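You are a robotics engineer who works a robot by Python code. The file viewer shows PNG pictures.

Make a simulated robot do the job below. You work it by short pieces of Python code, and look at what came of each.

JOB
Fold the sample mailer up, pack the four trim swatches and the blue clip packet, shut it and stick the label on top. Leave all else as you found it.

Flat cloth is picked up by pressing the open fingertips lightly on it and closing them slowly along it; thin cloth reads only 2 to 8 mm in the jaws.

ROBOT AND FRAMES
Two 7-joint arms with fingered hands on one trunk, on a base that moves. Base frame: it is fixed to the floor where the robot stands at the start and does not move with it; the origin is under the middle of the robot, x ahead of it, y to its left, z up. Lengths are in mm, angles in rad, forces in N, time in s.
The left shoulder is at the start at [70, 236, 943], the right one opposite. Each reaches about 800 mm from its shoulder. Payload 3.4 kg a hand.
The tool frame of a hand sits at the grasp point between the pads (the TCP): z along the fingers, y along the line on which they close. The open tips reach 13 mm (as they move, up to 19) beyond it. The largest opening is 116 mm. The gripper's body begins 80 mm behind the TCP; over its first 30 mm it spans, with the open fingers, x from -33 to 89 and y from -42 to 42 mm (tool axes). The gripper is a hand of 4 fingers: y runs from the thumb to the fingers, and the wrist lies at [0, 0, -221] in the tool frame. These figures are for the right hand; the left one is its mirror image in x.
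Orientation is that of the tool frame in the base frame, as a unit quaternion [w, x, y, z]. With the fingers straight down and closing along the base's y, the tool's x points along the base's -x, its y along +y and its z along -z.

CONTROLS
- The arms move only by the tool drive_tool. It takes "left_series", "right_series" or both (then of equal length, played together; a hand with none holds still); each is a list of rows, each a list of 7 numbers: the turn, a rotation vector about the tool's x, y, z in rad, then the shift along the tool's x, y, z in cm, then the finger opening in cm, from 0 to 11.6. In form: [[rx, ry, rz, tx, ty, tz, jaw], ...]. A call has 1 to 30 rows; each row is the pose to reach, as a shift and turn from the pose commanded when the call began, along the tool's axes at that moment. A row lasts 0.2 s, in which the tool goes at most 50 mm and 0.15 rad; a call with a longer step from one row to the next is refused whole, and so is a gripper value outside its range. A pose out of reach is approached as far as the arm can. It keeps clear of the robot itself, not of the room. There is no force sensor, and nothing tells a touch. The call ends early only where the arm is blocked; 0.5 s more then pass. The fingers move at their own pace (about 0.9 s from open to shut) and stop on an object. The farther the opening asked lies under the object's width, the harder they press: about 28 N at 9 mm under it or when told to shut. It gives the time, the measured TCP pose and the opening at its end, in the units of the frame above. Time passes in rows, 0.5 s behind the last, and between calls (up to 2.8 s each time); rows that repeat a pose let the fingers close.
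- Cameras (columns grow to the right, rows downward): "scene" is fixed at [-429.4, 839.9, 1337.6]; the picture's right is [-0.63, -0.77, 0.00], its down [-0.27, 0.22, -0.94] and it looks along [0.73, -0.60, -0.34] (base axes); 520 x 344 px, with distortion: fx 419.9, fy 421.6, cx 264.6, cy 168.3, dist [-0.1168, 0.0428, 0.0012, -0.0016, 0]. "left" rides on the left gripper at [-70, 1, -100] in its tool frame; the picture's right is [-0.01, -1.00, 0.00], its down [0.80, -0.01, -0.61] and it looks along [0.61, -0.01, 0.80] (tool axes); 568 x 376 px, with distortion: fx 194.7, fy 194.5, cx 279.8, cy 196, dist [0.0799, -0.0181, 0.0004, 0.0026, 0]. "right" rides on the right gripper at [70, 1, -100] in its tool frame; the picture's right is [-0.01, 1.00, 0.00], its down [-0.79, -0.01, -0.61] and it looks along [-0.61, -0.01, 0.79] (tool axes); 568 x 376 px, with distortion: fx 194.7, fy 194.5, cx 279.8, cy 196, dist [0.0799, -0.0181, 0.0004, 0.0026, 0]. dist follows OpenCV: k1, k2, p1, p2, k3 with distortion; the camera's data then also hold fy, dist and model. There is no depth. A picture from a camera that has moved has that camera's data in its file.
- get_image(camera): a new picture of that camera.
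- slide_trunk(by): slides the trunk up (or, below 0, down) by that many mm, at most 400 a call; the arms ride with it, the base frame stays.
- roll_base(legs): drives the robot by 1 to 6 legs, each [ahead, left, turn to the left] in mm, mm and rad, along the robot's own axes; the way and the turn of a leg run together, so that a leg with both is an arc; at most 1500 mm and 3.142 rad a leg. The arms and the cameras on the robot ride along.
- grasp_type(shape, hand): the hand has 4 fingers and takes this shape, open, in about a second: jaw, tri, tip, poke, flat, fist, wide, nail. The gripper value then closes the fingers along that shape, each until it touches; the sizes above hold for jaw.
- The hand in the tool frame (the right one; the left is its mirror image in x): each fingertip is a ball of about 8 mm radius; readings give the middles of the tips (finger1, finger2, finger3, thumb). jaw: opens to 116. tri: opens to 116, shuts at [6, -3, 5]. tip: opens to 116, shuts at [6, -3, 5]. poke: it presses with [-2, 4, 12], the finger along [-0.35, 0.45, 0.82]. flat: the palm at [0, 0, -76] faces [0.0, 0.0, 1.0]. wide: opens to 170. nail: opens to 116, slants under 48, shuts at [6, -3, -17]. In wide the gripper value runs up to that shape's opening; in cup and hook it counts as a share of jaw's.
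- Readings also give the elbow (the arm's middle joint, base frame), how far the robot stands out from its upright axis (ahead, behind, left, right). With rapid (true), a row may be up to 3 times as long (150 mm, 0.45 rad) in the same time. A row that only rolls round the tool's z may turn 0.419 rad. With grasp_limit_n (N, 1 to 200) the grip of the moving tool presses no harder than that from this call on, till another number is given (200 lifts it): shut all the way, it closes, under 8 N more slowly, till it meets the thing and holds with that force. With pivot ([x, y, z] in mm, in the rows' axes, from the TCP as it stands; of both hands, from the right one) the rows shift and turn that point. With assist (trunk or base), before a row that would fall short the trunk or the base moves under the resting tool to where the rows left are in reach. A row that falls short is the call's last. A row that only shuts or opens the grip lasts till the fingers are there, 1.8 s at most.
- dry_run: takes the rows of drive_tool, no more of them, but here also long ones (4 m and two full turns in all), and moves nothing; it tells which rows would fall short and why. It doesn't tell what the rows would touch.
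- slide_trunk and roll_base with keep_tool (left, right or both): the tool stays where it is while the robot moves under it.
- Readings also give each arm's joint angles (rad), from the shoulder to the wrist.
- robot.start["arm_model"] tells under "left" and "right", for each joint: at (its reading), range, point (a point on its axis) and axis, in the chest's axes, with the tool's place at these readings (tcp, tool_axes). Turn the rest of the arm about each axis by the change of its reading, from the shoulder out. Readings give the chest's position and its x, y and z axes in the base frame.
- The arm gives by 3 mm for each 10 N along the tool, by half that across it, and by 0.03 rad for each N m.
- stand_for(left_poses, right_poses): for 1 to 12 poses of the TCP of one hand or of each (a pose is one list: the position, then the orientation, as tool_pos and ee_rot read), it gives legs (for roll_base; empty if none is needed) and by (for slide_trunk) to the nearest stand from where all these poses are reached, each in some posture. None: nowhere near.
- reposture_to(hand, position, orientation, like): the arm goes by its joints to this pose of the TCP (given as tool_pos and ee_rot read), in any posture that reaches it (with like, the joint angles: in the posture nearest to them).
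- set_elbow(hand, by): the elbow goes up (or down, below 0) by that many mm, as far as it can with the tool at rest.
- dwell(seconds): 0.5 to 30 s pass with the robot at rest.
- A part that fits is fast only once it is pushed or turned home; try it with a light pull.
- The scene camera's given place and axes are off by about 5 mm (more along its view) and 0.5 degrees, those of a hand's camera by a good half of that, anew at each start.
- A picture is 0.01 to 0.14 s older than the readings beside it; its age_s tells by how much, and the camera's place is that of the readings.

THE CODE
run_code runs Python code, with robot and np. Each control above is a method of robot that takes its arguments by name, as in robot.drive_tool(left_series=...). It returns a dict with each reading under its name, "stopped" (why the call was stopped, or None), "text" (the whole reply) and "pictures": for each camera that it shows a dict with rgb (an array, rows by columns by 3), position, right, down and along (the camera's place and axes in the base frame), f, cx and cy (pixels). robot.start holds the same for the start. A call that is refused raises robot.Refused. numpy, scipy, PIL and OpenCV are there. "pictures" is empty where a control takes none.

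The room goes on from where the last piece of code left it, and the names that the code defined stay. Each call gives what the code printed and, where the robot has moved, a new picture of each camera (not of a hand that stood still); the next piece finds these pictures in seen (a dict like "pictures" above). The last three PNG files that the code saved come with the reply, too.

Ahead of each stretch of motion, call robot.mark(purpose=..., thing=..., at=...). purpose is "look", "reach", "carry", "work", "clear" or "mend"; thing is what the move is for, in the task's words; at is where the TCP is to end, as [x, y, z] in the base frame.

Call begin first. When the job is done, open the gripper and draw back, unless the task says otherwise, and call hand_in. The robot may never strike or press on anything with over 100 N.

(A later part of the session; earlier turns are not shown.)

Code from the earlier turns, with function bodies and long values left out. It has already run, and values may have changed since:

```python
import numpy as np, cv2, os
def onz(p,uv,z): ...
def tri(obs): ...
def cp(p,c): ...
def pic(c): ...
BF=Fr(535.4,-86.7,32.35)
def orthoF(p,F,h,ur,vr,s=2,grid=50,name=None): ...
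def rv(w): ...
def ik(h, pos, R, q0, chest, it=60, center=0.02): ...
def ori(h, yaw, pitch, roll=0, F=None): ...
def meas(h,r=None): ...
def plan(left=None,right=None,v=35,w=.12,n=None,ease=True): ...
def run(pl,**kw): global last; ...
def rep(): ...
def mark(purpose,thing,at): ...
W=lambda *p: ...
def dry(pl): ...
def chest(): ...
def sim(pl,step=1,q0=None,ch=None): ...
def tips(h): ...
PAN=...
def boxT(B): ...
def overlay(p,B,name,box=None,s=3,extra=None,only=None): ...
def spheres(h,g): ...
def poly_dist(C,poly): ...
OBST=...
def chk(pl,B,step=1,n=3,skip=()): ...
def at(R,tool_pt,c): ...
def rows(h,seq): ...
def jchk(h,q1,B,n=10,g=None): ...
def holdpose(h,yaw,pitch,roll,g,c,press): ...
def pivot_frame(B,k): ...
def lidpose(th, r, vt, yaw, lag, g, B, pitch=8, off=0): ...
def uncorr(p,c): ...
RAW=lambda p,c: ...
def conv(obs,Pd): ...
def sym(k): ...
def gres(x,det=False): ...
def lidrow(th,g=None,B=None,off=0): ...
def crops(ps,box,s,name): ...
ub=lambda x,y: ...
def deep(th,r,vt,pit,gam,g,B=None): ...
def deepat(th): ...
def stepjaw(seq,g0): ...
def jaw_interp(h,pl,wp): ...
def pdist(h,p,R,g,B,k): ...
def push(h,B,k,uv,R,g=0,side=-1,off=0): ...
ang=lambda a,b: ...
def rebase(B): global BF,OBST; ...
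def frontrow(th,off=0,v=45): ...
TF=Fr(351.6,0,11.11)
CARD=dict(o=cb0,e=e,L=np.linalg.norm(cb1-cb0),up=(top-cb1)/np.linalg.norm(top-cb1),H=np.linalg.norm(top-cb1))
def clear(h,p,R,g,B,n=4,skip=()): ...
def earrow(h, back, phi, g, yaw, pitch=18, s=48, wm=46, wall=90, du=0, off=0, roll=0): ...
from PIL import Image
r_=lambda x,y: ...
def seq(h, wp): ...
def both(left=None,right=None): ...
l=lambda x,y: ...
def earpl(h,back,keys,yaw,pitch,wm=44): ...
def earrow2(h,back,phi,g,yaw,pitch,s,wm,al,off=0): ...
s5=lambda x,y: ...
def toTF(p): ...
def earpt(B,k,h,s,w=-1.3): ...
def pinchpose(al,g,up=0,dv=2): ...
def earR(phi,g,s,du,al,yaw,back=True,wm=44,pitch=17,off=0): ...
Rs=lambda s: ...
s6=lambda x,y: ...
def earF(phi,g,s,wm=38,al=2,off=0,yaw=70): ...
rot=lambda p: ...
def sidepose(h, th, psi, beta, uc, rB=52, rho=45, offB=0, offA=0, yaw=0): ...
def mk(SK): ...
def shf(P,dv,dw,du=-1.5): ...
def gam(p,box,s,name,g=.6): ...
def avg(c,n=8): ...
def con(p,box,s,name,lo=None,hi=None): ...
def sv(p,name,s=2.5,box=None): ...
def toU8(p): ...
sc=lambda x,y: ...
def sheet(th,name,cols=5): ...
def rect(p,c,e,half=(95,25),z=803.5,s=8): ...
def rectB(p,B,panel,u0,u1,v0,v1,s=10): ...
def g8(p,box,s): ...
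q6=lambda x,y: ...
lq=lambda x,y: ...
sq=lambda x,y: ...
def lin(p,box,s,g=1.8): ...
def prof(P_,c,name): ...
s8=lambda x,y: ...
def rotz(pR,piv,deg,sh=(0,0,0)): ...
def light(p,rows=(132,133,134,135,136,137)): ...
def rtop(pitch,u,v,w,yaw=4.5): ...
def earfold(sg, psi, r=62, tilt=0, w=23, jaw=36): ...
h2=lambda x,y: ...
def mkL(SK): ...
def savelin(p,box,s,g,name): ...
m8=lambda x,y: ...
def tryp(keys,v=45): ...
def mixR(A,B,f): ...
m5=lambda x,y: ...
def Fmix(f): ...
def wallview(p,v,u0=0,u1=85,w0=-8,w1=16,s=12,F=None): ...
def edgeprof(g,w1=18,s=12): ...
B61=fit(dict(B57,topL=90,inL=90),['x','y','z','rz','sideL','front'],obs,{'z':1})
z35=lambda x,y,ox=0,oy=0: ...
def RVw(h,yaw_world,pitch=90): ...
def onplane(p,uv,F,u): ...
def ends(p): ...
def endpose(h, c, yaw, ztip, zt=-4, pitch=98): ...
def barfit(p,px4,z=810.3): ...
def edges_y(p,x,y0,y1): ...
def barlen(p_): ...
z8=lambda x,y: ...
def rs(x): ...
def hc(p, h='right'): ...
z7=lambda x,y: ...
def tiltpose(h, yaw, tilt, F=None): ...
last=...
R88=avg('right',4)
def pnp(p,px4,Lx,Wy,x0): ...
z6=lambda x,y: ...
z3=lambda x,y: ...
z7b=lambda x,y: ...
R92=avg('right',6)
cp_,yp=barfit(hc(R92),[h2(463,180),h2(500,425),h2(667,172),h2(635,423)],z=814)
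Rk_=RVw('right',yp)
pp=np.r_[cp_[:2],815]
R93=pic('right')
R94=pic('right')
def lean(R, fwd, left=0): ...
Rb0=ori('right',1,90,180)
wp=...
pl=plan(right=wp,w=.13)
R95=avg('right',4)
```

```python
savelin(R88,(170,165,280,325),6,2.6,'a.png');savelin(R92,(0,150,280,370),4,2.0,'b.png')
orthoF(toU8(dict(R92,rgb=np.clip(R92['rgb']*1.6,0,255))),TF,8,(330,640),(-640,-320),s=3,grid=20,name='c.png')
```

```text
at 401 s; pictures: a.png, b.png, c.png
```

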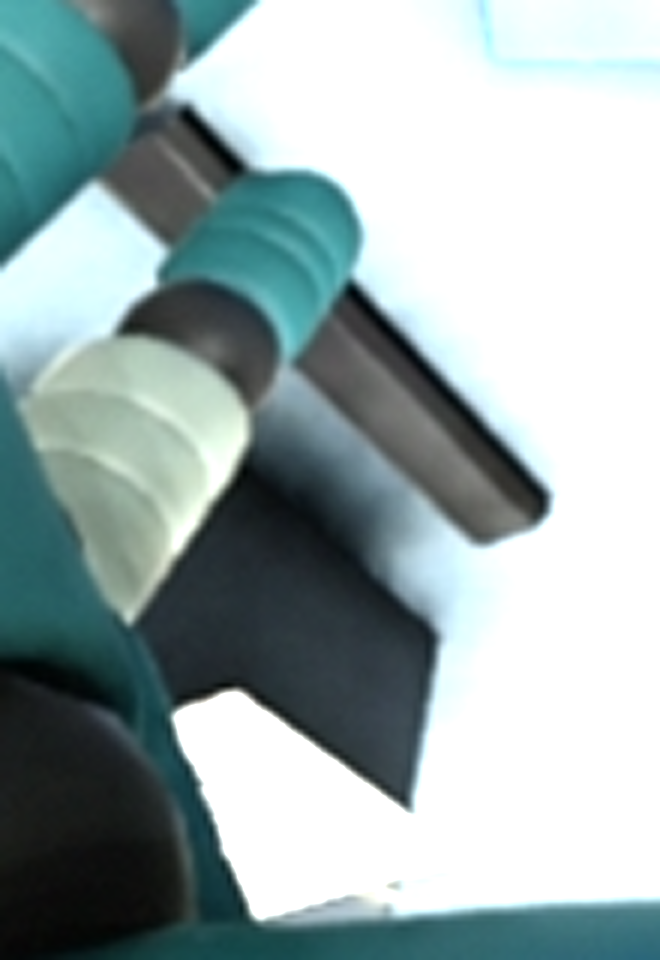

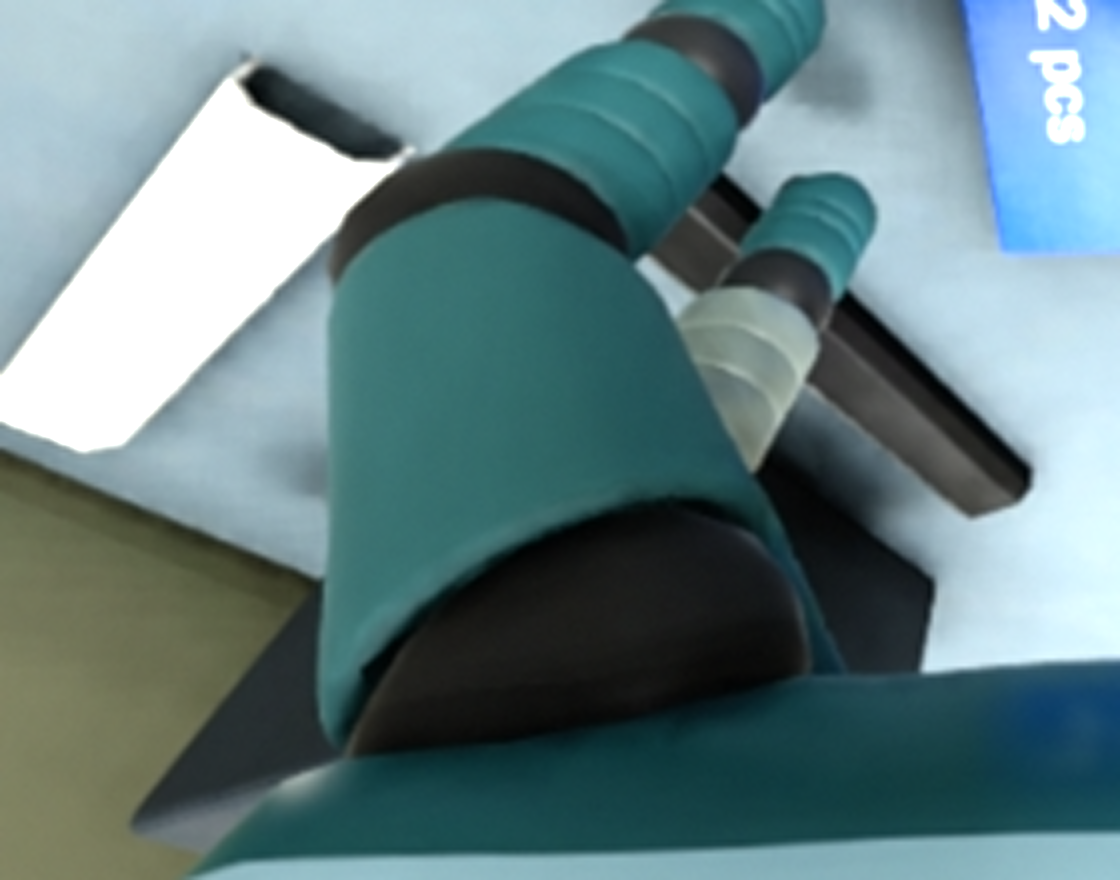

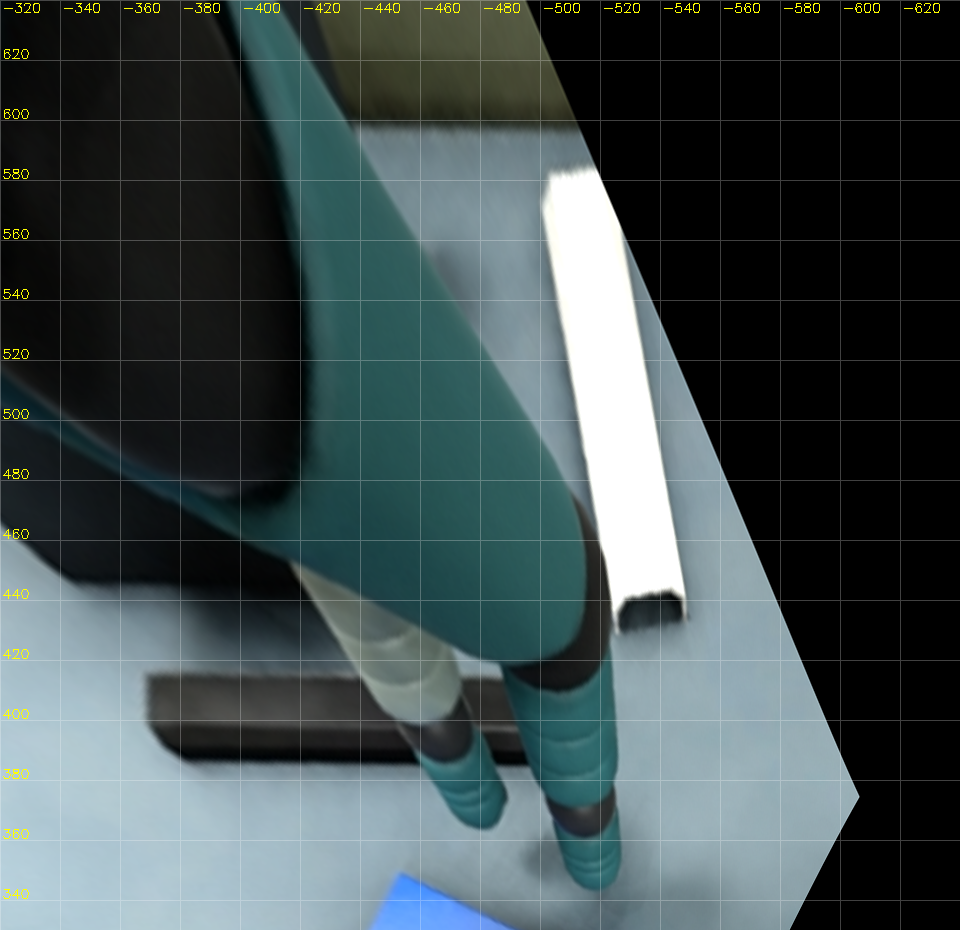

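```python
z6b=lambda x,y:np.array([170+(x+.5)/6-.5,165+(y+.5)/6-.5])
print('disp',toTF(onz(R88,z6b(248,465),801)),toTF(onz(R88,z6b(438,636),801)),'label',toTF(onz(R88,h2(418,561),872)),toTF(onz(R88,h2(494,616),872)),'black ends',toTF(onz(R88,z6b(140,150),810)),toTF(onz(R88,z6b(505,535),810)))
pd=W(1,48,15)
mark('carry','blue clip packet',pd)
r=run(both(right=[(W(1,48,62),Rb0,40,1),(W(1,48,28),Rb0,40,1),(pd,Rb0,40,2),(pd,Rb0,40,1),(pd,Rb0,63,1)]));print(tips('right'))
bk=TF.w([406,-485,0]);Rbk=ori('right',-90.5,90,180)
wp=[(W(1,47,60),Rb0,63,30),(W(2,44,108),Rb0,63,40),(W(12,-30,120),lean(Rb0,6),50,45),(W(28,-170,122),lean(ori('right',-8,90,180),16),40,45),(W(70,-305,112),lean(ori('right',-30,90,180),12),36,45),(W(190,-368,80),lean(ori('right',-65,90,180),3),36,45),(bk+[0,0,42],Rbk,36,35)]
pl=plan(right=wp,w=.14);chk(pl,B61,2,2)
mark('reach','black trim swatch',bk+[0,0,42])
if dry(pl): r=run(pl,grasp_limit_n=200)
R96=avg('right',6);savelin(R96,(0,0,568,376),2,1.6,'r.png')
```

```text
disp [ 458.5 -415.8   -1. ] [ 460.9 -327.8   -1. ] label [ 429.6 -421.9   70. ] [ 430.6 -340.5   70. ] black ends [ 403.6 -507.6    8. ] [ 408.8 -369.8    8. ]
t 403.6
left F [ 57.9 396.8 150.7] err [ 1.7  0.3 -1. ] rot [-0.002  0.002 -0.   ] gap 0.0 q [ 1.2   2.   -1.13  2.28  1.75 -1.54 -0.9 ] elb [-240.  460.  376.]
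right F [ 2.4 48.6 15.2] err [1.4 0.6 0.2] rot [0.    0.002 0.001] gap 62.9 q [ 1.56 -0.06 -1.87  1.97  1.45 -1.3   0.46] elb [ 111. -226.  324.]
[[-17.   87.3  11. ]
 [ 20.5  87.6   9.1]
 [ 21.8   9.5   9.8]
 [-15.4   8.8  10. ]]
r 0 [ 1. 48. 27.] [(7, 'inL', 'knub+'), (10, 'base', 'tipc+')] hands 251
r 2 [ 1. 46. 91.] [(28, 'inL', 'disb+'), (28, 'topL', 'disb+')] hands 236
r 4 [  9.  -7. 119.] [(52, 'lid', 'tipb-'), (53, 'back', 'tipb-')] hands 285
r 6 [ 18. -88. 121.] [(19, 'topR', 'tipb-'), (20, 'inR', 'tipb-')] hands 369
r 8 [  27. -166.  122.] [(19, 'sideR', 'tipb+'), (19, 'topR', 'tipb+')] hands 445
r 10 [  45. -252.  118.] [(21, 'dustR', 'knub+'), (83, 'lid', 'knub+')] hands 529
r 12 [  76. -310.  111.] [(57, 'dustR', 'knuc+'), (92, 'table', 'tipb+')] hands 590
r 14 [ 119. -340.  100.] [(83, 'table', 'tipb+'), (91, 'dustR', 'cam')] hands 615
r 16 [ 169. -362.   86.] [(71, 'table', 'tipb+'), (92, 'dustR', 'cam')] hands 631
r 18 [ 220. -372.   70.] [(50, 'label', 'knuc+'), (52, 'black', 'tipb+')] hands 645
r 20 [ 274. -373.   48.] [(20, 'disp', 'knuc+'), (25, 'black', 'tipc+')] hands 662
r 21 [ 288. -371.   42.] [(13, 'disp', 'knuc+'), (22, 'black', 'tipc-')] hands 666
rows 22 every row is in reach
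t 408.6
left F [ 57.8 396.1 151.1] err [ 1.6 -0.4 -0.6] rot [0. 0. 0.] gap 0.0 q [ 1.19  2.   -1.13  2.28  1.75 -1.53 -0.91] elb [-244.  462.  380.]
right F [ 290.  -371.4   40.9] err [ 2.  -0.4 -1.1] rot [0.002 0.004 0.002] gap 36.2 q [ 1.51  1.   -1.7   1.48  1.56 -1.39  0.49] elb [  11. -486.  320.]
at 409 s; pictures: scene, right, r.png
```

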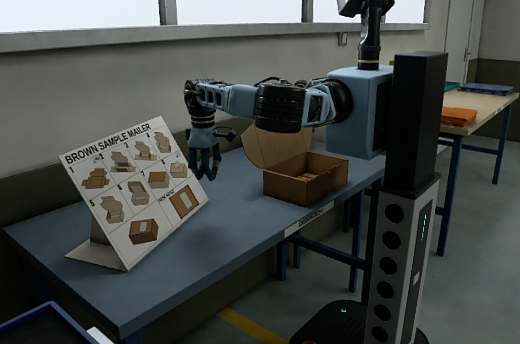

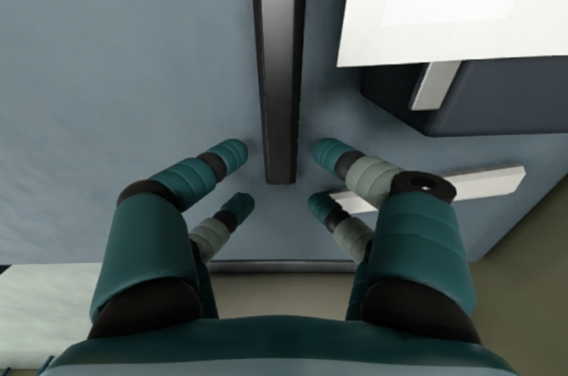

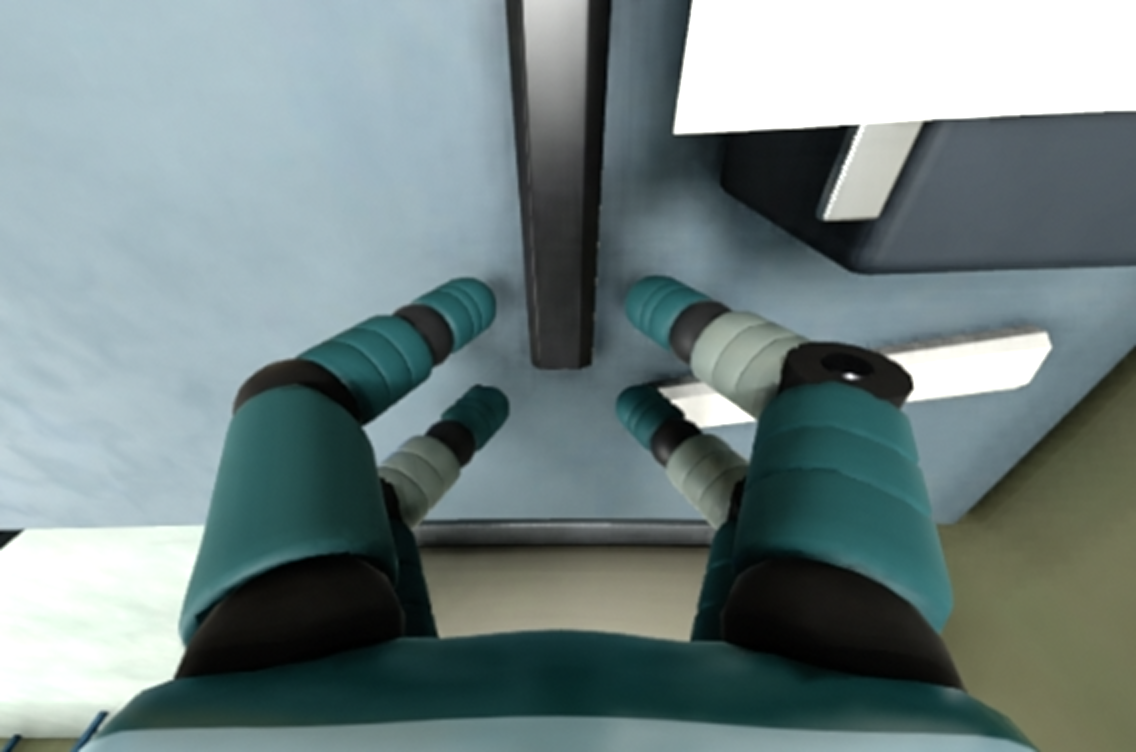

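```python
Rh=hc(R96)
print('label corner',toTF(onz(Rh,h2(673,134),872)),toTF(onz(Rh,h2(1130,111),872)),'disp',toTF(onz(Rh,h2(722,186),801)),toTF(onz(Rh,h2(858,272),868)))
print('tri label',tri([(R96,h2(673,134)),(R88,h2(418,561))]))
e0=(onz(Rh,h2(540,368),810.5)+onz(Rh,h2(583,368),810.5))/2;e1=(onz(Rh,h2(523,20),810.5)+onz(Rh,h2(593,20),810.5))/2
d_=(e0-e1)/np.linalg.norm(e0-e1);yb=np.degrees(np.arctan2(d_[1],d_[0]));print(toTF(e0),yb-TF.a)
print('white',toTF(onz(Rh,h2(1048,345),810)),toTF(onz(Rh,h2(1030,385),810)),toTF(onz(Rh,h2(697,428),810)))
pb_=e0-d_*27;pb_[2]=812;Rbk=RVw('right',yb)
mark('reach','black trim swatch',pb_)
r=run(both(right=[(pb_+[0,0,10],Rbk,35,2),(pb_,Rbk,35,2)]));print(tips('right'))
r=run(both(right=[(pb_,Rbk,0,1)]),grasp_limit_n=3);print(last['right_fingertips'],tips('right'))
def TW(a,b,z): p=TF.w([a,b,0]);p[2]=z;return p
wp=[(TW(345,-478,812),RVw('right',yb+4),0,20),(TW(265,-440,812),RVw('right',TF.a-40),0,22),(TW(205,-400,812),RVw('right',TF.a),0,22)]
pl=plan(right=wp,w=.14);sim(pl,4)
mark('carry','black trim swatch: slide it to the front of the table',wp[-1][0])
if dry(pl): r=run(pl)
print(last['right_fingertips'],tips('right'))
R97=avg('right',4);savelin(R97,(0,0,568,376),2,1.3,'r.png')
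```

```text
label corner [ 423.8 -425.3   70. ] [ 484.9 -425.6   70. ] disp [ 457.7 -446.3   -1. ] [ 462.3 -448.7   66. ]
tri label (array([ 849.6, -332.8,  873.3]), [2.9, 2.9])
[ 405.7 -508.4    8.5] -90.54176213098654
white [ 581.9 -502.6    8. ] [ 588.  -520.9    8. ] [ 466.8 -543.1    8. ]
t 409.8
left F [ 57.5 396.4 150.9] err [ 1.3 -0.2 -0.8] rot [-0.002 -0.    -0.   ] gap 0.0 q [ 1.18  2.   -1.13  2.28  1.75 -1.53 -0.91] elb [-240.  464.  378.]
right F [ 289.  -367.4   11.6] err [ 1.  -0.1  1.6] rot [0.003 0.003 0.003] gap 35.7 q [ 1.48  0.98 -1.75  1.45  1.55 -1.31  0.49] elb [  15. -479.  311.]
[[ 314.8 -349.     7.3]
 [ 314.8 -387.     7.5]
 [ 262.6 -386.3    8.2]
 [ 264.4 -348.4    7.8]]
t 410.7
left F [ 57.4 396.6 150.9] err [ 1.2  0.1 -0.8] rot [-0.002 -0.    -0.   ] gap 0.0 q [ 1.18  2.   -1.13  2.28  1.75 -1.53 -0.91] elb [-240.  463.  378.]
right F [ 289.8 -367.    10.5] err [1.8 0.4 0.5] rot [0.    0.003 0.003] gap 24.7 q [ 1.48  0.97 -1.75  1.44  1.55 -1.31  0.49] elb [  17. -477.  314.]
[[19.2, 19.2, 3.6], [-18.9, 20.6, 3.9], [-19.7, -20.5, 4.5], [19.7, -19.6, 3.7]] [[ 309.1 -347.9    6.9]
 [ 310.2 -386.     6.5]
 [ 269.1 -386.5    6.1]
 [ 270.3 -347.1    6.9]]
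right 0 [ 277. -368.   10.] [ 1.35  1.02 -1.59  1.5   1.47 -1.36  0.5 ] 0 0.0 d 461.0 elb [   4. -485.  298.]
right 4 [ 205. -358.   10.] [ 1.16  1.22 -1.41  1.86  1.37 -1.39  0.39] 0 0.0 d 391.0 elb [ -49. -515.  291.]
right 8 [ 153. -329.   10.] [ 1.06  1.31 -1.36  2.11  1.32 -1.39 -0.  ] 0 0.0 d 336.0 elb [ -73. -525.  292.]
right 12 [ 104. -299.   10.] [ 0.97  1.36 -1.33  2.31  1.24 -1.4  -0.39] 0 0.0 d 286.0 elb [ -87. -529.  292.]
right 14 [  87. -286.   10.] [ 0.93  1.36 -1.32  2.38  1.21 -1.41 -0.53] 0 0.0 d 269.0 elb [ -88. -529.  289.]
rows 15 every row is in reach
t 414.3
left F [ 57.9 396.4 150.9] err [ 1.7 -0.1 -0.8] rot [-0.     0.002 -0.   ] gap 0.0 q [ 1.18  2.   -1.13  2.28  1.74 -1.52 -0.91] elb [-240.  460.  380.]
right F [  90.7 -286.3   12. ] err [ 3.7 -0.3  2. ] rot [-0.004 -0.004 -0.006] gap 22.1 q [ 1.42  1.36 -1.82  2.38  1.25 -1.32 -0.49] elb [ -78. -531.  312.]
[[18.9, 18.0, 3.9], [-19.5, 17.8, 4.1], [-18.9, -19.2, 3.5], [19.4, -18.1, 4.0]] [[  71.9 -268.2    8. ]
 [ 110.3 -268.6    7.9]
 [ 109.5 -305.6    8.7]
 [  71.2 -304.3    8. ]]
at 414 s; pictures: scene, right, r.png
```

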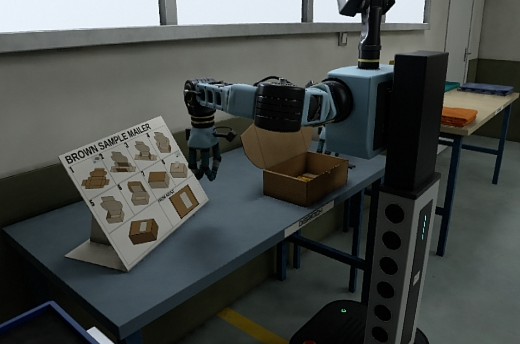

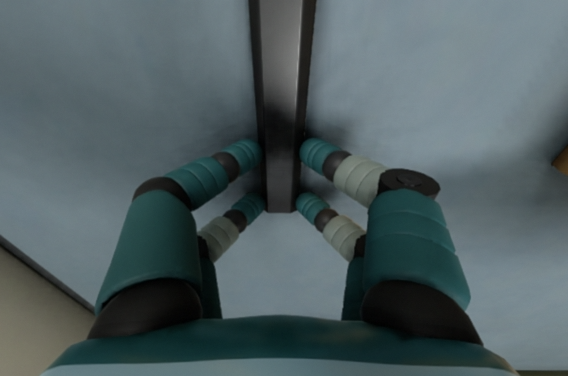

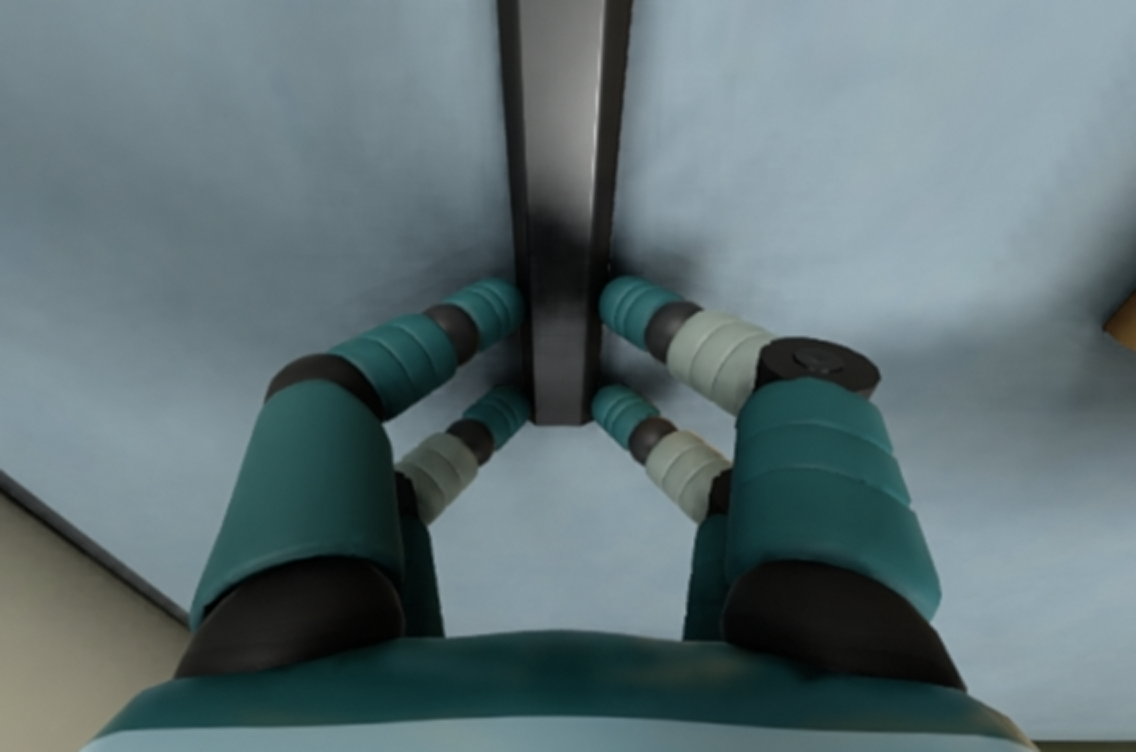

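```python
print(OBST); print(CARD)
rep()
S=avg('scene',6);L=avg('left',4);Rr=avg('right',4)
sv(S,'s.png',2.5);sv(L,'l.png',2);sv(Rr,'r.png',2)
```

```text
{'table': ([array([-117.9936398 ,  786.60401423]), array([-118.01294734, -500.51408432]), array([ 488.18860085, -501.34050753]), array([488.40060162, 786.75885008])], -40, -0.3), 'disp': ([array([ 337.58725358, -213.81319076]), array([ 341.08677054, -330.46975243]), array([ 448.42262108, -330.59298915]), array([ 444.56082876, -213.00435636])], 0, 72), 'label': ([array([ 304.32803876, -310.42491173]), array([ 302.11578592, -232.96456099]), array([ 418.35730683, -233.91787922]), array([ 421.86390616, -311.94802571])], 67, 73), 'black': ([array([ 276.7667814 , -394.09316791]), array([ 297.94413122, -393.37215837]), array([ 294.29340047, -254.2439004 ]), array([ 273.11605065, -254.96490995])], 0, 10)}
{'o': array([392.56759406, 579.11378591, 801.5       ]), 'e': array([ 0.5164204, -0.8563352,  0.       ]), 'L': np.float64(419.7717093255093), 'up': array([0.42522668, 0.25643666, 0.86799914]), 'H': np.float64(302.38373849235245)}
t 414.3
left F [ 57.9 396.4 150.9] err [ 1.7 -0.1 -0.8] rot [-0.     0.002 -0.   ] gap 0.0 q [ 1.18  2.   -1.13  2.28  1.74 -1.52 -0.91] elb [-240.  460.  380.]
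right F [  90.7 -286.3   12. ] err [ 3.7 -0.3  2. ] rot [-0.004 -0.004 -0.006] gap 22.1 q [ 1.42  1.36 -1.82  2.38  1.25 -1.32 -0.49] elb [ -78. -531.  312.]
at 414 s; pictures: s.png, l.png, r.png
```

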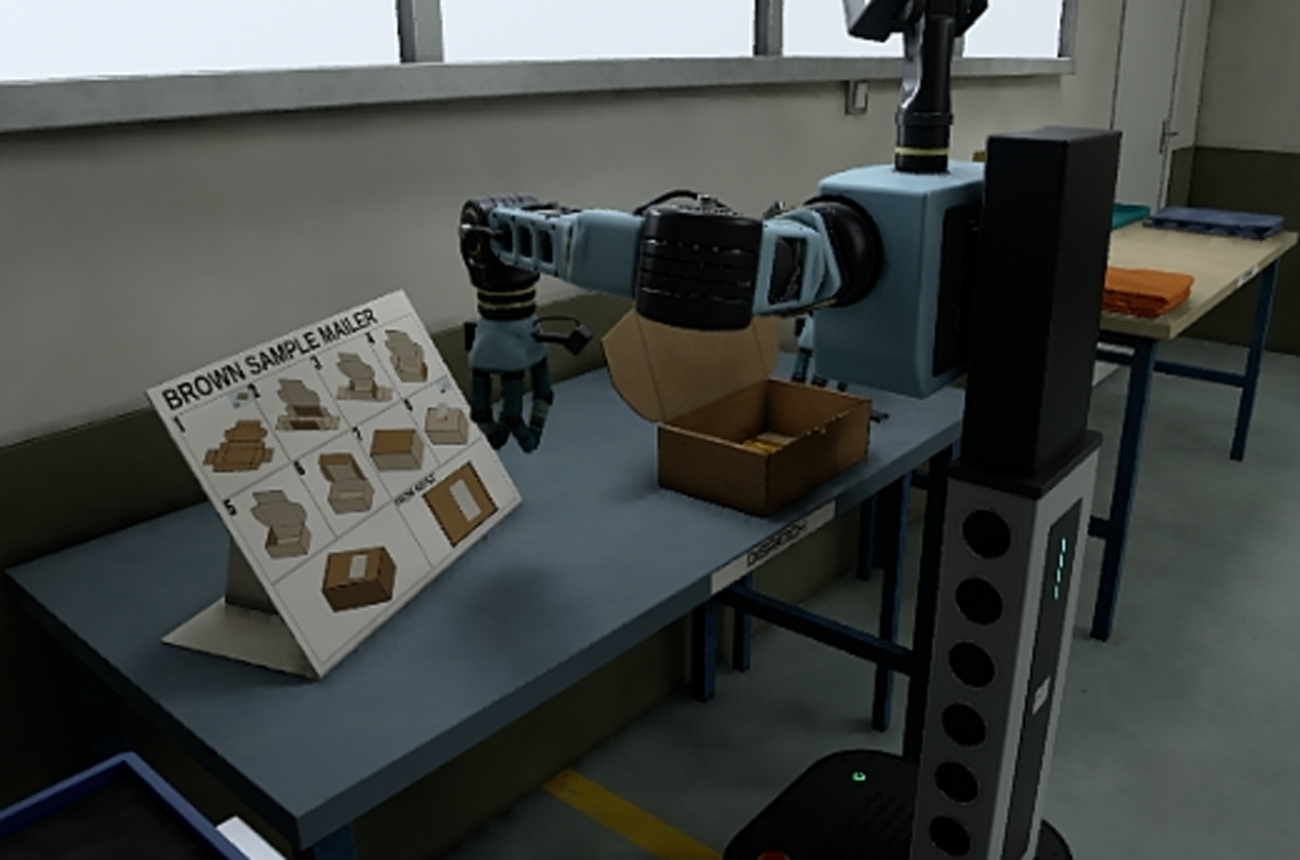

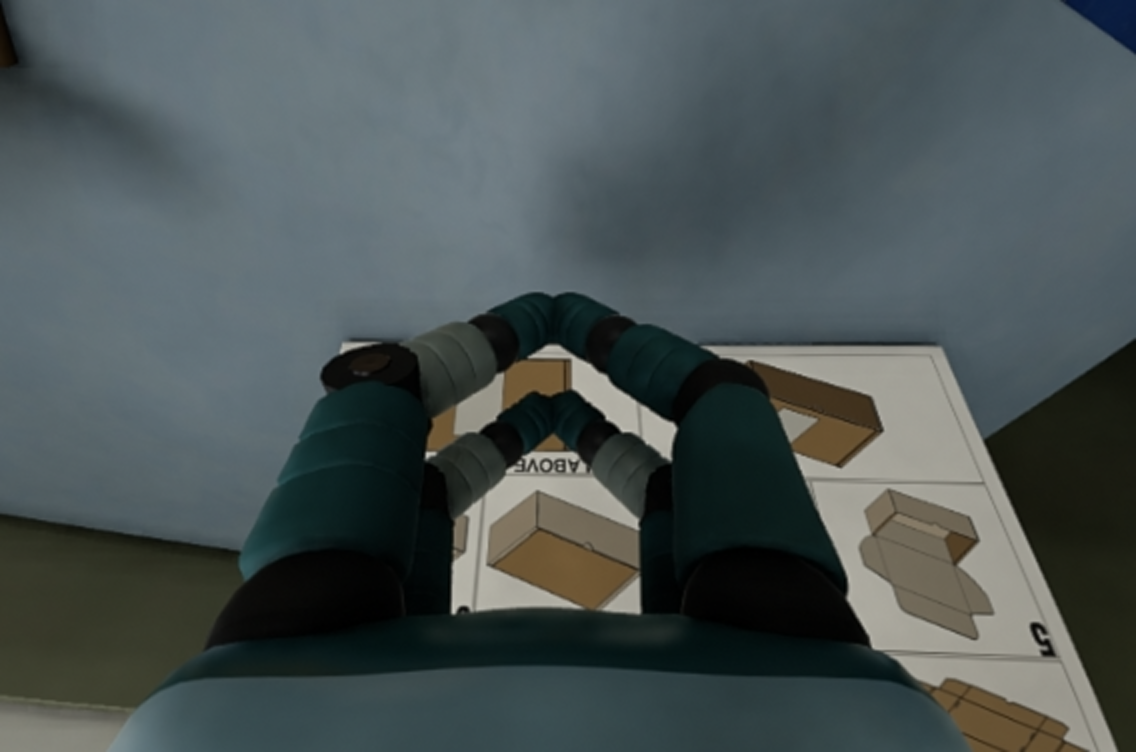

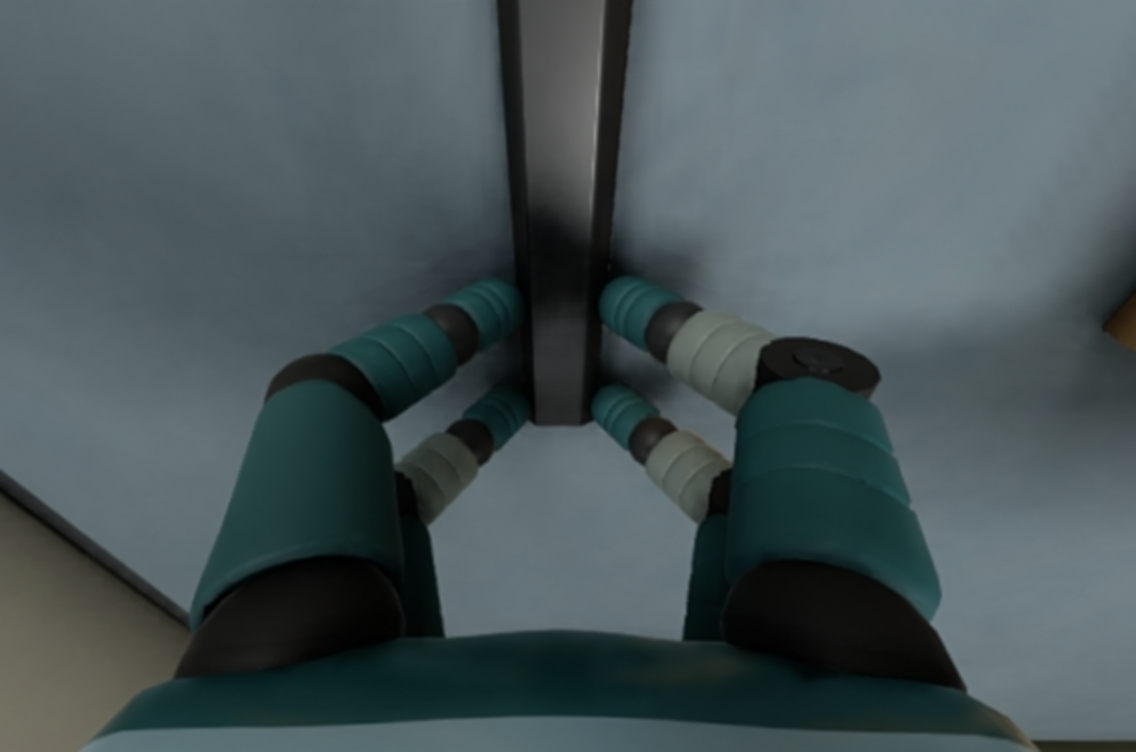

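```python
import linecache
z25=lambda x,y:np.array([(x+.5)/2.5-.5,(y+.5)/2.5-.5])
print('plate rear-left',toTF(onz(S,z25(163,641),804)),'front-left',toTF(onz(S,z25(320,679),801)),'front right',toTF(onz(S,z25(522,499),801)),'strut foot',toTF(onz(S,z25(225,602),804)),toTF(onz(S,z25(278,615),804)))
savelin(S,(50,190,150,280),8,1.6,'a.png')
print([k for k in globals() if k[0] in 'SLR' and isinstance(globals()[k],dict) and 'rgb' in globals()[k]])
S0=cp(robot.start['pictures']['scene'],'scene');sv(S0,'b.png',2.5)
print(chest(),last['text'])
```

```text
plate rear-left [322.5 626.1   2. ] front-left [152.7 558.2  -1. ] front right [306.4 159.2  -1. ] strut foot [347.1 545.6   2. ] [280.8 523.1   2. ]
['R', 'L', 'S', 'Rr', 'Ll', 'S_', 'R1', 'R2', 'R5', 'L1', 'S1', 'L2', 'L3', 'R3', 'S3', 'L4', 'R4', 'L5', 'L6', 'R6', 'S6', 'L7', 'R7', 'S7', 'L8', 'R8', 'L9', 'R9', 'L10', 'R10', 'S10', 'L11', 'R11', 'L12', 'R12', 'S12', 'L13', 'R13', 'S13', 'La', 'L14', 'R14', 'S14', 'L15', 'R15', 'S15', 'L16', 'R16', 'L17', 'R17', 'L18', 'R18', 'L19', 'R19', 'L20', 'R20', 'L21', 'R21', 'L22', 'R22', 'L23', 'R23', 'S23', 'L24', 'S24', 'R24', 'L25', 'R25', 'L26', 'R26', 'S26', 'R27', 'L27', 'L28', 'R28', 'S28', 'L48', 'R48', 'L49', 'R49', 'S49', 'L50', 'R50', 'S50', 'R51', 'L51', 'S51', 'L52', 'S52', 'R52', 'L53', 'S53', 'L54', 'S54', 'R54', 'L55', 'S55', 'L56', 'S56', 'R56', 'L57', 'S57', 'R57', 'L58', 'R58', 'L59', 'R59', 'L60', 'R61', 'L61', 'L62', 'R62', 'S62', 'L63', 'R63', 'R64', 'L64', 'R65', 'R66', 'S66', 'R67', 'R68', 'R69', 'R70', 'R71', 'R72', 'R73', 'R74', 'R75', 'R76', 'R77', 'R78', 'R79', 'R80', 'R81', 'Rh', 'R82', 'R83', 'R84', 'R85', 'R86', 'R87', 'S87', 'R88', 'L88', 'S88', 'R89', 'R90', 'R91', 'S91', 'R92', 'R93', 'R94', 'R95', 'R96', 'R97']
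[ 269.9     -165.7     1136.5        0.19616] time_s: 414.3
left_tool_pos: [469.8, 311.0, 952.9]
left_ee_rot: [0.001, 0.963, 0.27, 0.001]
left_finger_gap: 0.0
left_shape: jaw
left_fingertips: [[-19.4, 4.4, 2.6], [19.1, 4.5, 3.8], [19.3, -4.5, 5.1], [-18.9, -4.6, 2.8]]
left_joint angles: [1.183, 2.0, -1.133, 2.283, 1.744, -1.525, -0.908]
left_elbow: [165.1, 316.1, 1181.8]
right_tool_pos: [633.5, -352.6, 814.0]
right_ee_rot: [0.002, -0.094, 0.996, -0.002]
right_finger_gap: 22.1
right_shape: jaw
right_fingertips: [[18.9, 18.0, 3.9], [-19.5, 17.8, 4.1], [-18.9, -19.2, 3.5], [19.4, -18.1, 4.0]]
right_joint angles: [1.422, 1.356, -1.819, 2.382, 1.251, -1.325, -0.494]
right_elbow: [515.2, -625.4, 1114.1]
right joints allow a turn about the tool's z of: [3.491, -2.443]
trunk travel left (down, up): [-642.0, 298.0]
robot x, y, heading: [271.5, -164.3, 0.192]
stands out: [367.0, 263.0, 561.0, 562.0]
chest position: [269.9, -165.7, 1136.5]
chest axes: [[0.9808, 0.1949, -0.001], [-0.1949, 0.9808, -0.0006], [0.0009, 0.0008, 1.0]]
at 414 s; pictures: a.png, b.png
```

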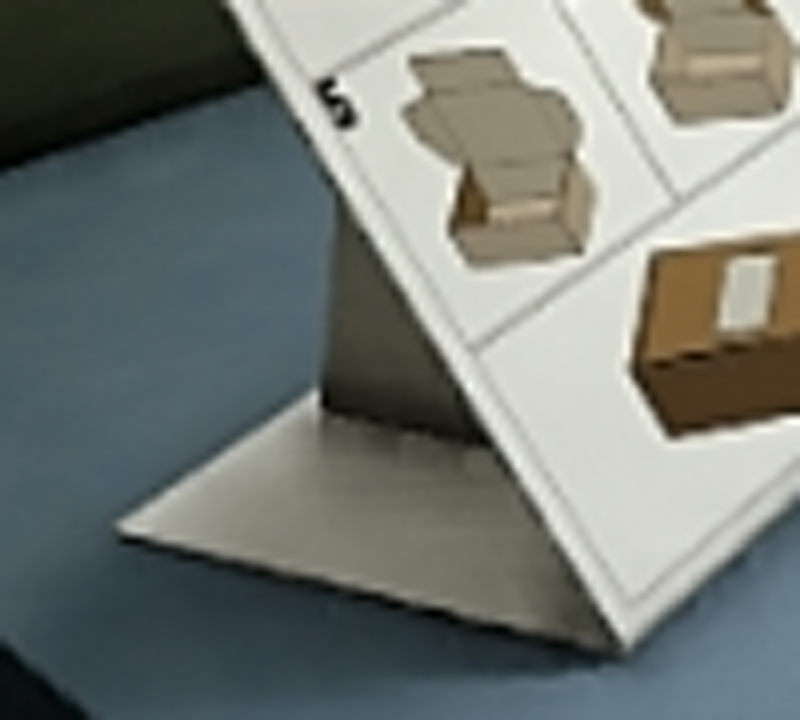

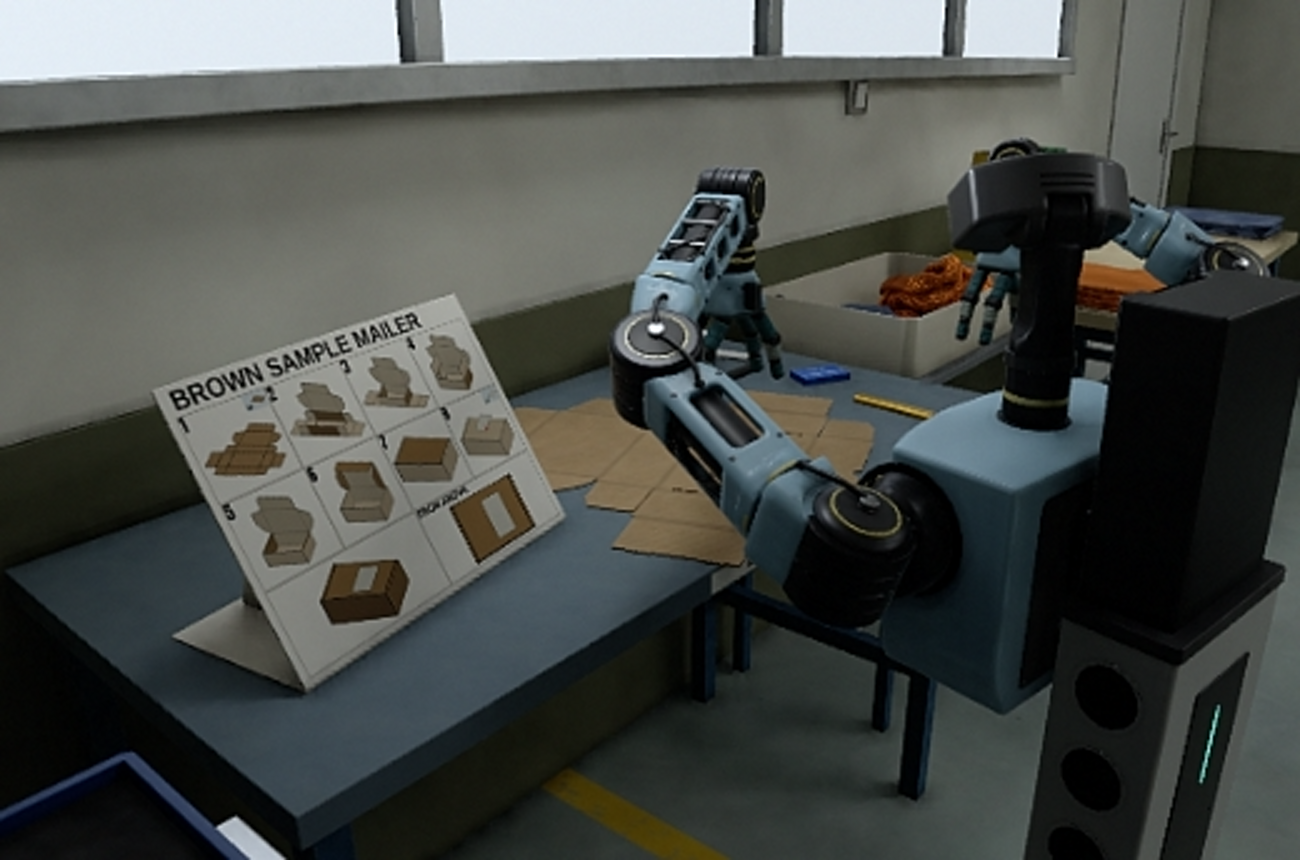

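```python
def mkcard(Lc,Rc):
    o=TW(*Lc,801.5);q=TW(*Rc,801.5);e=(q-o)/np.linalg.norm(q-o);nb=np.array([-e[1],e[0],0]);up=nb*.4966+[0,0,.868]
    return dict(o=o,e=e,L=420.,up=up,H=302.,nb=nb,n=np.cross(e,up))
CD1=mkcard((152.5,559),(300,163));CD0=mkcard((145,579),(222,165))
def allsph(h,p,R,g,Pj=None):
    C,r,nm=spheres(h,g);C=C@R.T+p;r=list(r);nm=list(nm);C=list(C)
    if Pj is not None:
        for t in np.linspace(0,1,8)[:-1]:
            C.append(Pj[3]+(Pj[5]-Pj[3])*t);r.append(66 if t==0 else 47);nm.append('elbow' if t==0 else 'fore')
        for t in (.3,.55,.8): C.append(Pj[1]+(Pj[3]-Pj[1])*t);r.append(52);nm.append('upper')
    return np.array(C),np.array(r),nm
_TB={}
def gclear(Cw,r,nm,B,cd,skip=(),n=3):
    C=BF.l(Cw);out=[]
    key=str(B)
    if key not in _TB: _TB[key]=boxT(B)
    for k,(Rk,tk) in _TB[key].items():
        if k in skip: continue
        c=(C-tk)@Rk;d=np.hypot(poly_dist(c,PAN[k][3]),np.maximum(np.abs(c[:,2]+1.3)-1.3,0))-r;i=d.argmin();out.append((round(d[i],1),k,nm[i]))
    for k,(poly,z0,z1) in OBST.items():
        if k in skip: continue
        d=np.hypot(poly_dist(C,poly),np.maximum(np.maximum(z0-C[:,2],C[:,2]-z1),0))-r;i=d.argmin();out.append((round(d[i],1),k,nm[i]))
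    if cd and 'card' not in skip:
        X=Cw-cd['o'];q=np.outer(np.clip(X@cd['e'],0,cd['L']),cd['e'])+np.outer(np.clip(X@cd['up'],0,cd['H']),cd['up']);d=np.linalg.norm(X-q,axis=1)-r-1.5;i=d.argmin();out.append((round(d[i],1),'card',nm[i]))
    d=600-TF.l(Cw)[:,0]-r;i=d.argmin();out.append((round(d[i],1),'wall',nm[i]))
    return [(float(a),b,c) for a,b,c in sorted(out)[:n]]
def sim2(pl,B,cd,step=1,skip=(),q0=None,ch=None,n=3):
    for h,s in pl.items():
        q=np.array(last[h+'_joint angles']) if q0 is None else q0
        for i,(p,R,j) in enumerate(s):
            q,e,a,Pj=ik(h,p,R,q,chest() if ch is None else ch,it=25)
            if i%step==0 or i==len(s)-1: print(h[0],i,TF.l(p).round(0),q.round(2),round(e),round(a,2),'d',np.linalg.norm(Pj[5]-Pj[1]).round(),'elb',TF.l(Pj[3]).round(0),gclear(*allsph(h,p,R,j,Pj),B,cd(i) if callable(cd) else cd,skip,n))
    return q
OBST.pop('black',None)
def cardpose(cd,s,inside,phi,out=0):
    z=-np.cos(np.radians(phi))*cd['e']-np.sin(np.radians(phi))*cd['up'];c=-np.sin(np.radians(phi))*cd['e']+np.cos(np.radians(phi))*cd['up'];x=-c
    return cd['o']+cd['e']*(cd['L']-inside)+cd['up']*s-z*out,np.c_[x,np.cross(z,x),z]
print(PAN['dustL'][3],{k:round(v,1) for k,v in B61.items()})
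q=np.array(last['left_joint angles'])
for phi in(20,35,50):
  for s in(80,130):
    for cd in(CD1,CD0):
        p,R=cardpose(cd,s,18,phi);q1,e,a,Pj=ik('left',p,R,[1.2,1.8,-1.1,1.6,1.7,-1.5,-2.0],chest())
        print(phi,s,TF.l(p).round(),q1.round(2),round(e),round(a,2),TF.l(Pj[3]).round(),TF.l(Pj[5]).round(),gclear(*allsph('left',p,R,20,Pj),B61,cd))
```

```text
[(167, 119), (170, 130), (185, 155), (205, 176), (236, 194), (293, 194), (321, 121), (324, 119)] {'front': 90.3, 'back': 89.3, 'lid': -19.0, 'tuck': -1.9, 'eFL': 90, 'eBL': 90, 'dustL': -0.9, 'sideL': 90.4, 'topL': 90, 'inL': 90, 'eFR': 90, 'eBR': 90, 'dustR': -6, 'sideR': 90, 'topR': 90, 'inR': 90, 'x': -0.1, 'y': 0.3, 'z': 3.8, 'rx': 0, 'ry': 0, 'rz': 0.8}
20 80 [330. 196.  69.] [ 1.62  0.19 -2.5   1.05  1.72 -1.99 -2.49] 10 0.04 [228. 127. 325.] [438.  14. 135.] [(8.5, 'card', 'tipb-'), (30.8, 'table', 'knub-'), (30.9, 'dustL', 'fore')]
20 80 [258. 191.  69.] [ 1.75  0.34 -2.48  1.63  1.67 -1.99 -2.18] 1 0.0 [219. 166. 359.] [333.  -7. 135.] [(-5.7, 'dustL', 'fore'), (8.5, 'card', 'tipb-'), (18.5, 'lid', 'fore')]
20 130 [353. 205. 112.] [ 1.71  0.17 -2.55  1.    1.75 -1.99 -2.61] 15 0.08 [228. 121. 348.] [462.  19. 181.] [(8.5, 'card', 'tipb-'), (42.8, 'tuck', 'fore'), (56.4, 'dustL', 'fore')]
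20 130 [282. 196. 112.] [ 1.88  0.31 -2.53  1.61  1.72 -1.99 -2.29] 1 0.01 [215. 159. 394.] [357.  -2. 178.] [(8.5, 'card', 'tipb-'), (21.5, 'tuck', 'fore'), (21.9, 'dustL', 'fore')]
35 80 [330. 196.  69.] [ 1.64  0.36 -2.3   1.1   1.72 -1.99 -2.46] 5 0.02 [219. 168. 334.] [453.  48. 179.] [(2.3, 'card', 'cam'), (36.3, 'table', 'tipb-'), (56.8, 'dustL', 'fore')]
35 80 [258. 191.  69.] [ 1.75  0.55 -2.31  1.66  1.65 -1.98 -2.22] 0 0.0 [199. 216. 359.] [353.  24. 179.] [(2.3, 'card', 'cam'), (19.9, 'dustL', 'fore'), (36.3, 'table', 'tipb-')]
35 130 [353. 205. 112.] [ 1.74  0.31 -2.39  1.    1.78 -1.99 -2.59] 10 0.04 [221. 156. 358.] [476.  57. 223.] [(2.3, 'card', 'cam'), (72.5, 'wall', 'wrist'), (74.9, 'tuck', 'fore')]
35 130 [282. 196. 112.] [ 1.88  0.51 -2.36  1.61  1.72 -1.99 -2.32] 1 0.0 [197. 208. 392.] [377.  29. 223.] [(2.3, 'card', 'cam'), (45.9, 'tuck', 'fore'), (52.3, 'dustL', 'fore')]
50 80 [330. 196.  69.] [ 1.62  0.54 -2.08  1.14  1.71 -1.99 -2.45] 0 0.0 [203. 210. 333.] [459.  92. 216.] [(-21.5, 'card', 'cam'), (38.4, 'table', 'tipb-'), (82.4, 'dustL', 'fore')]
50 80 [258. 191.  69.] [ 1.73  0.74 -2.15  1.68  1.68 -1.93 -2.27] 0 0.0 [173. 257. 354.] [366.  67. 216.] [(-21.5, 'card', 'cam'), (38.4, 'table', 'tipb-'), (45.7, 'dustL', 'fore')]
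50 130 [353. 205. 112.] [ 1.73  0.46 -2.2   1.02  1.8  -1.99 -2.57] 6 0.03 [209. 193. 359.] [482. 101. 260.] [(-21.5, 'card', 'cam'), (66.3, 'wall', 'wrist'), (81.8, 'table', 'tipb-')]
50 130 [282. 196. 112.] [ 1.85  0.7  -2.19  1.61  1.74 -1.98 -2.36] 0 0.0 [175. 249. 380.] [391.  71. 260.] [(-21.5, 'card', 'cam'), (61.3, 'dustL', 'prob+'), (78.2, 'tuck', 'fore')]
at 414 s; pictures: none, as the robot has not moved
```

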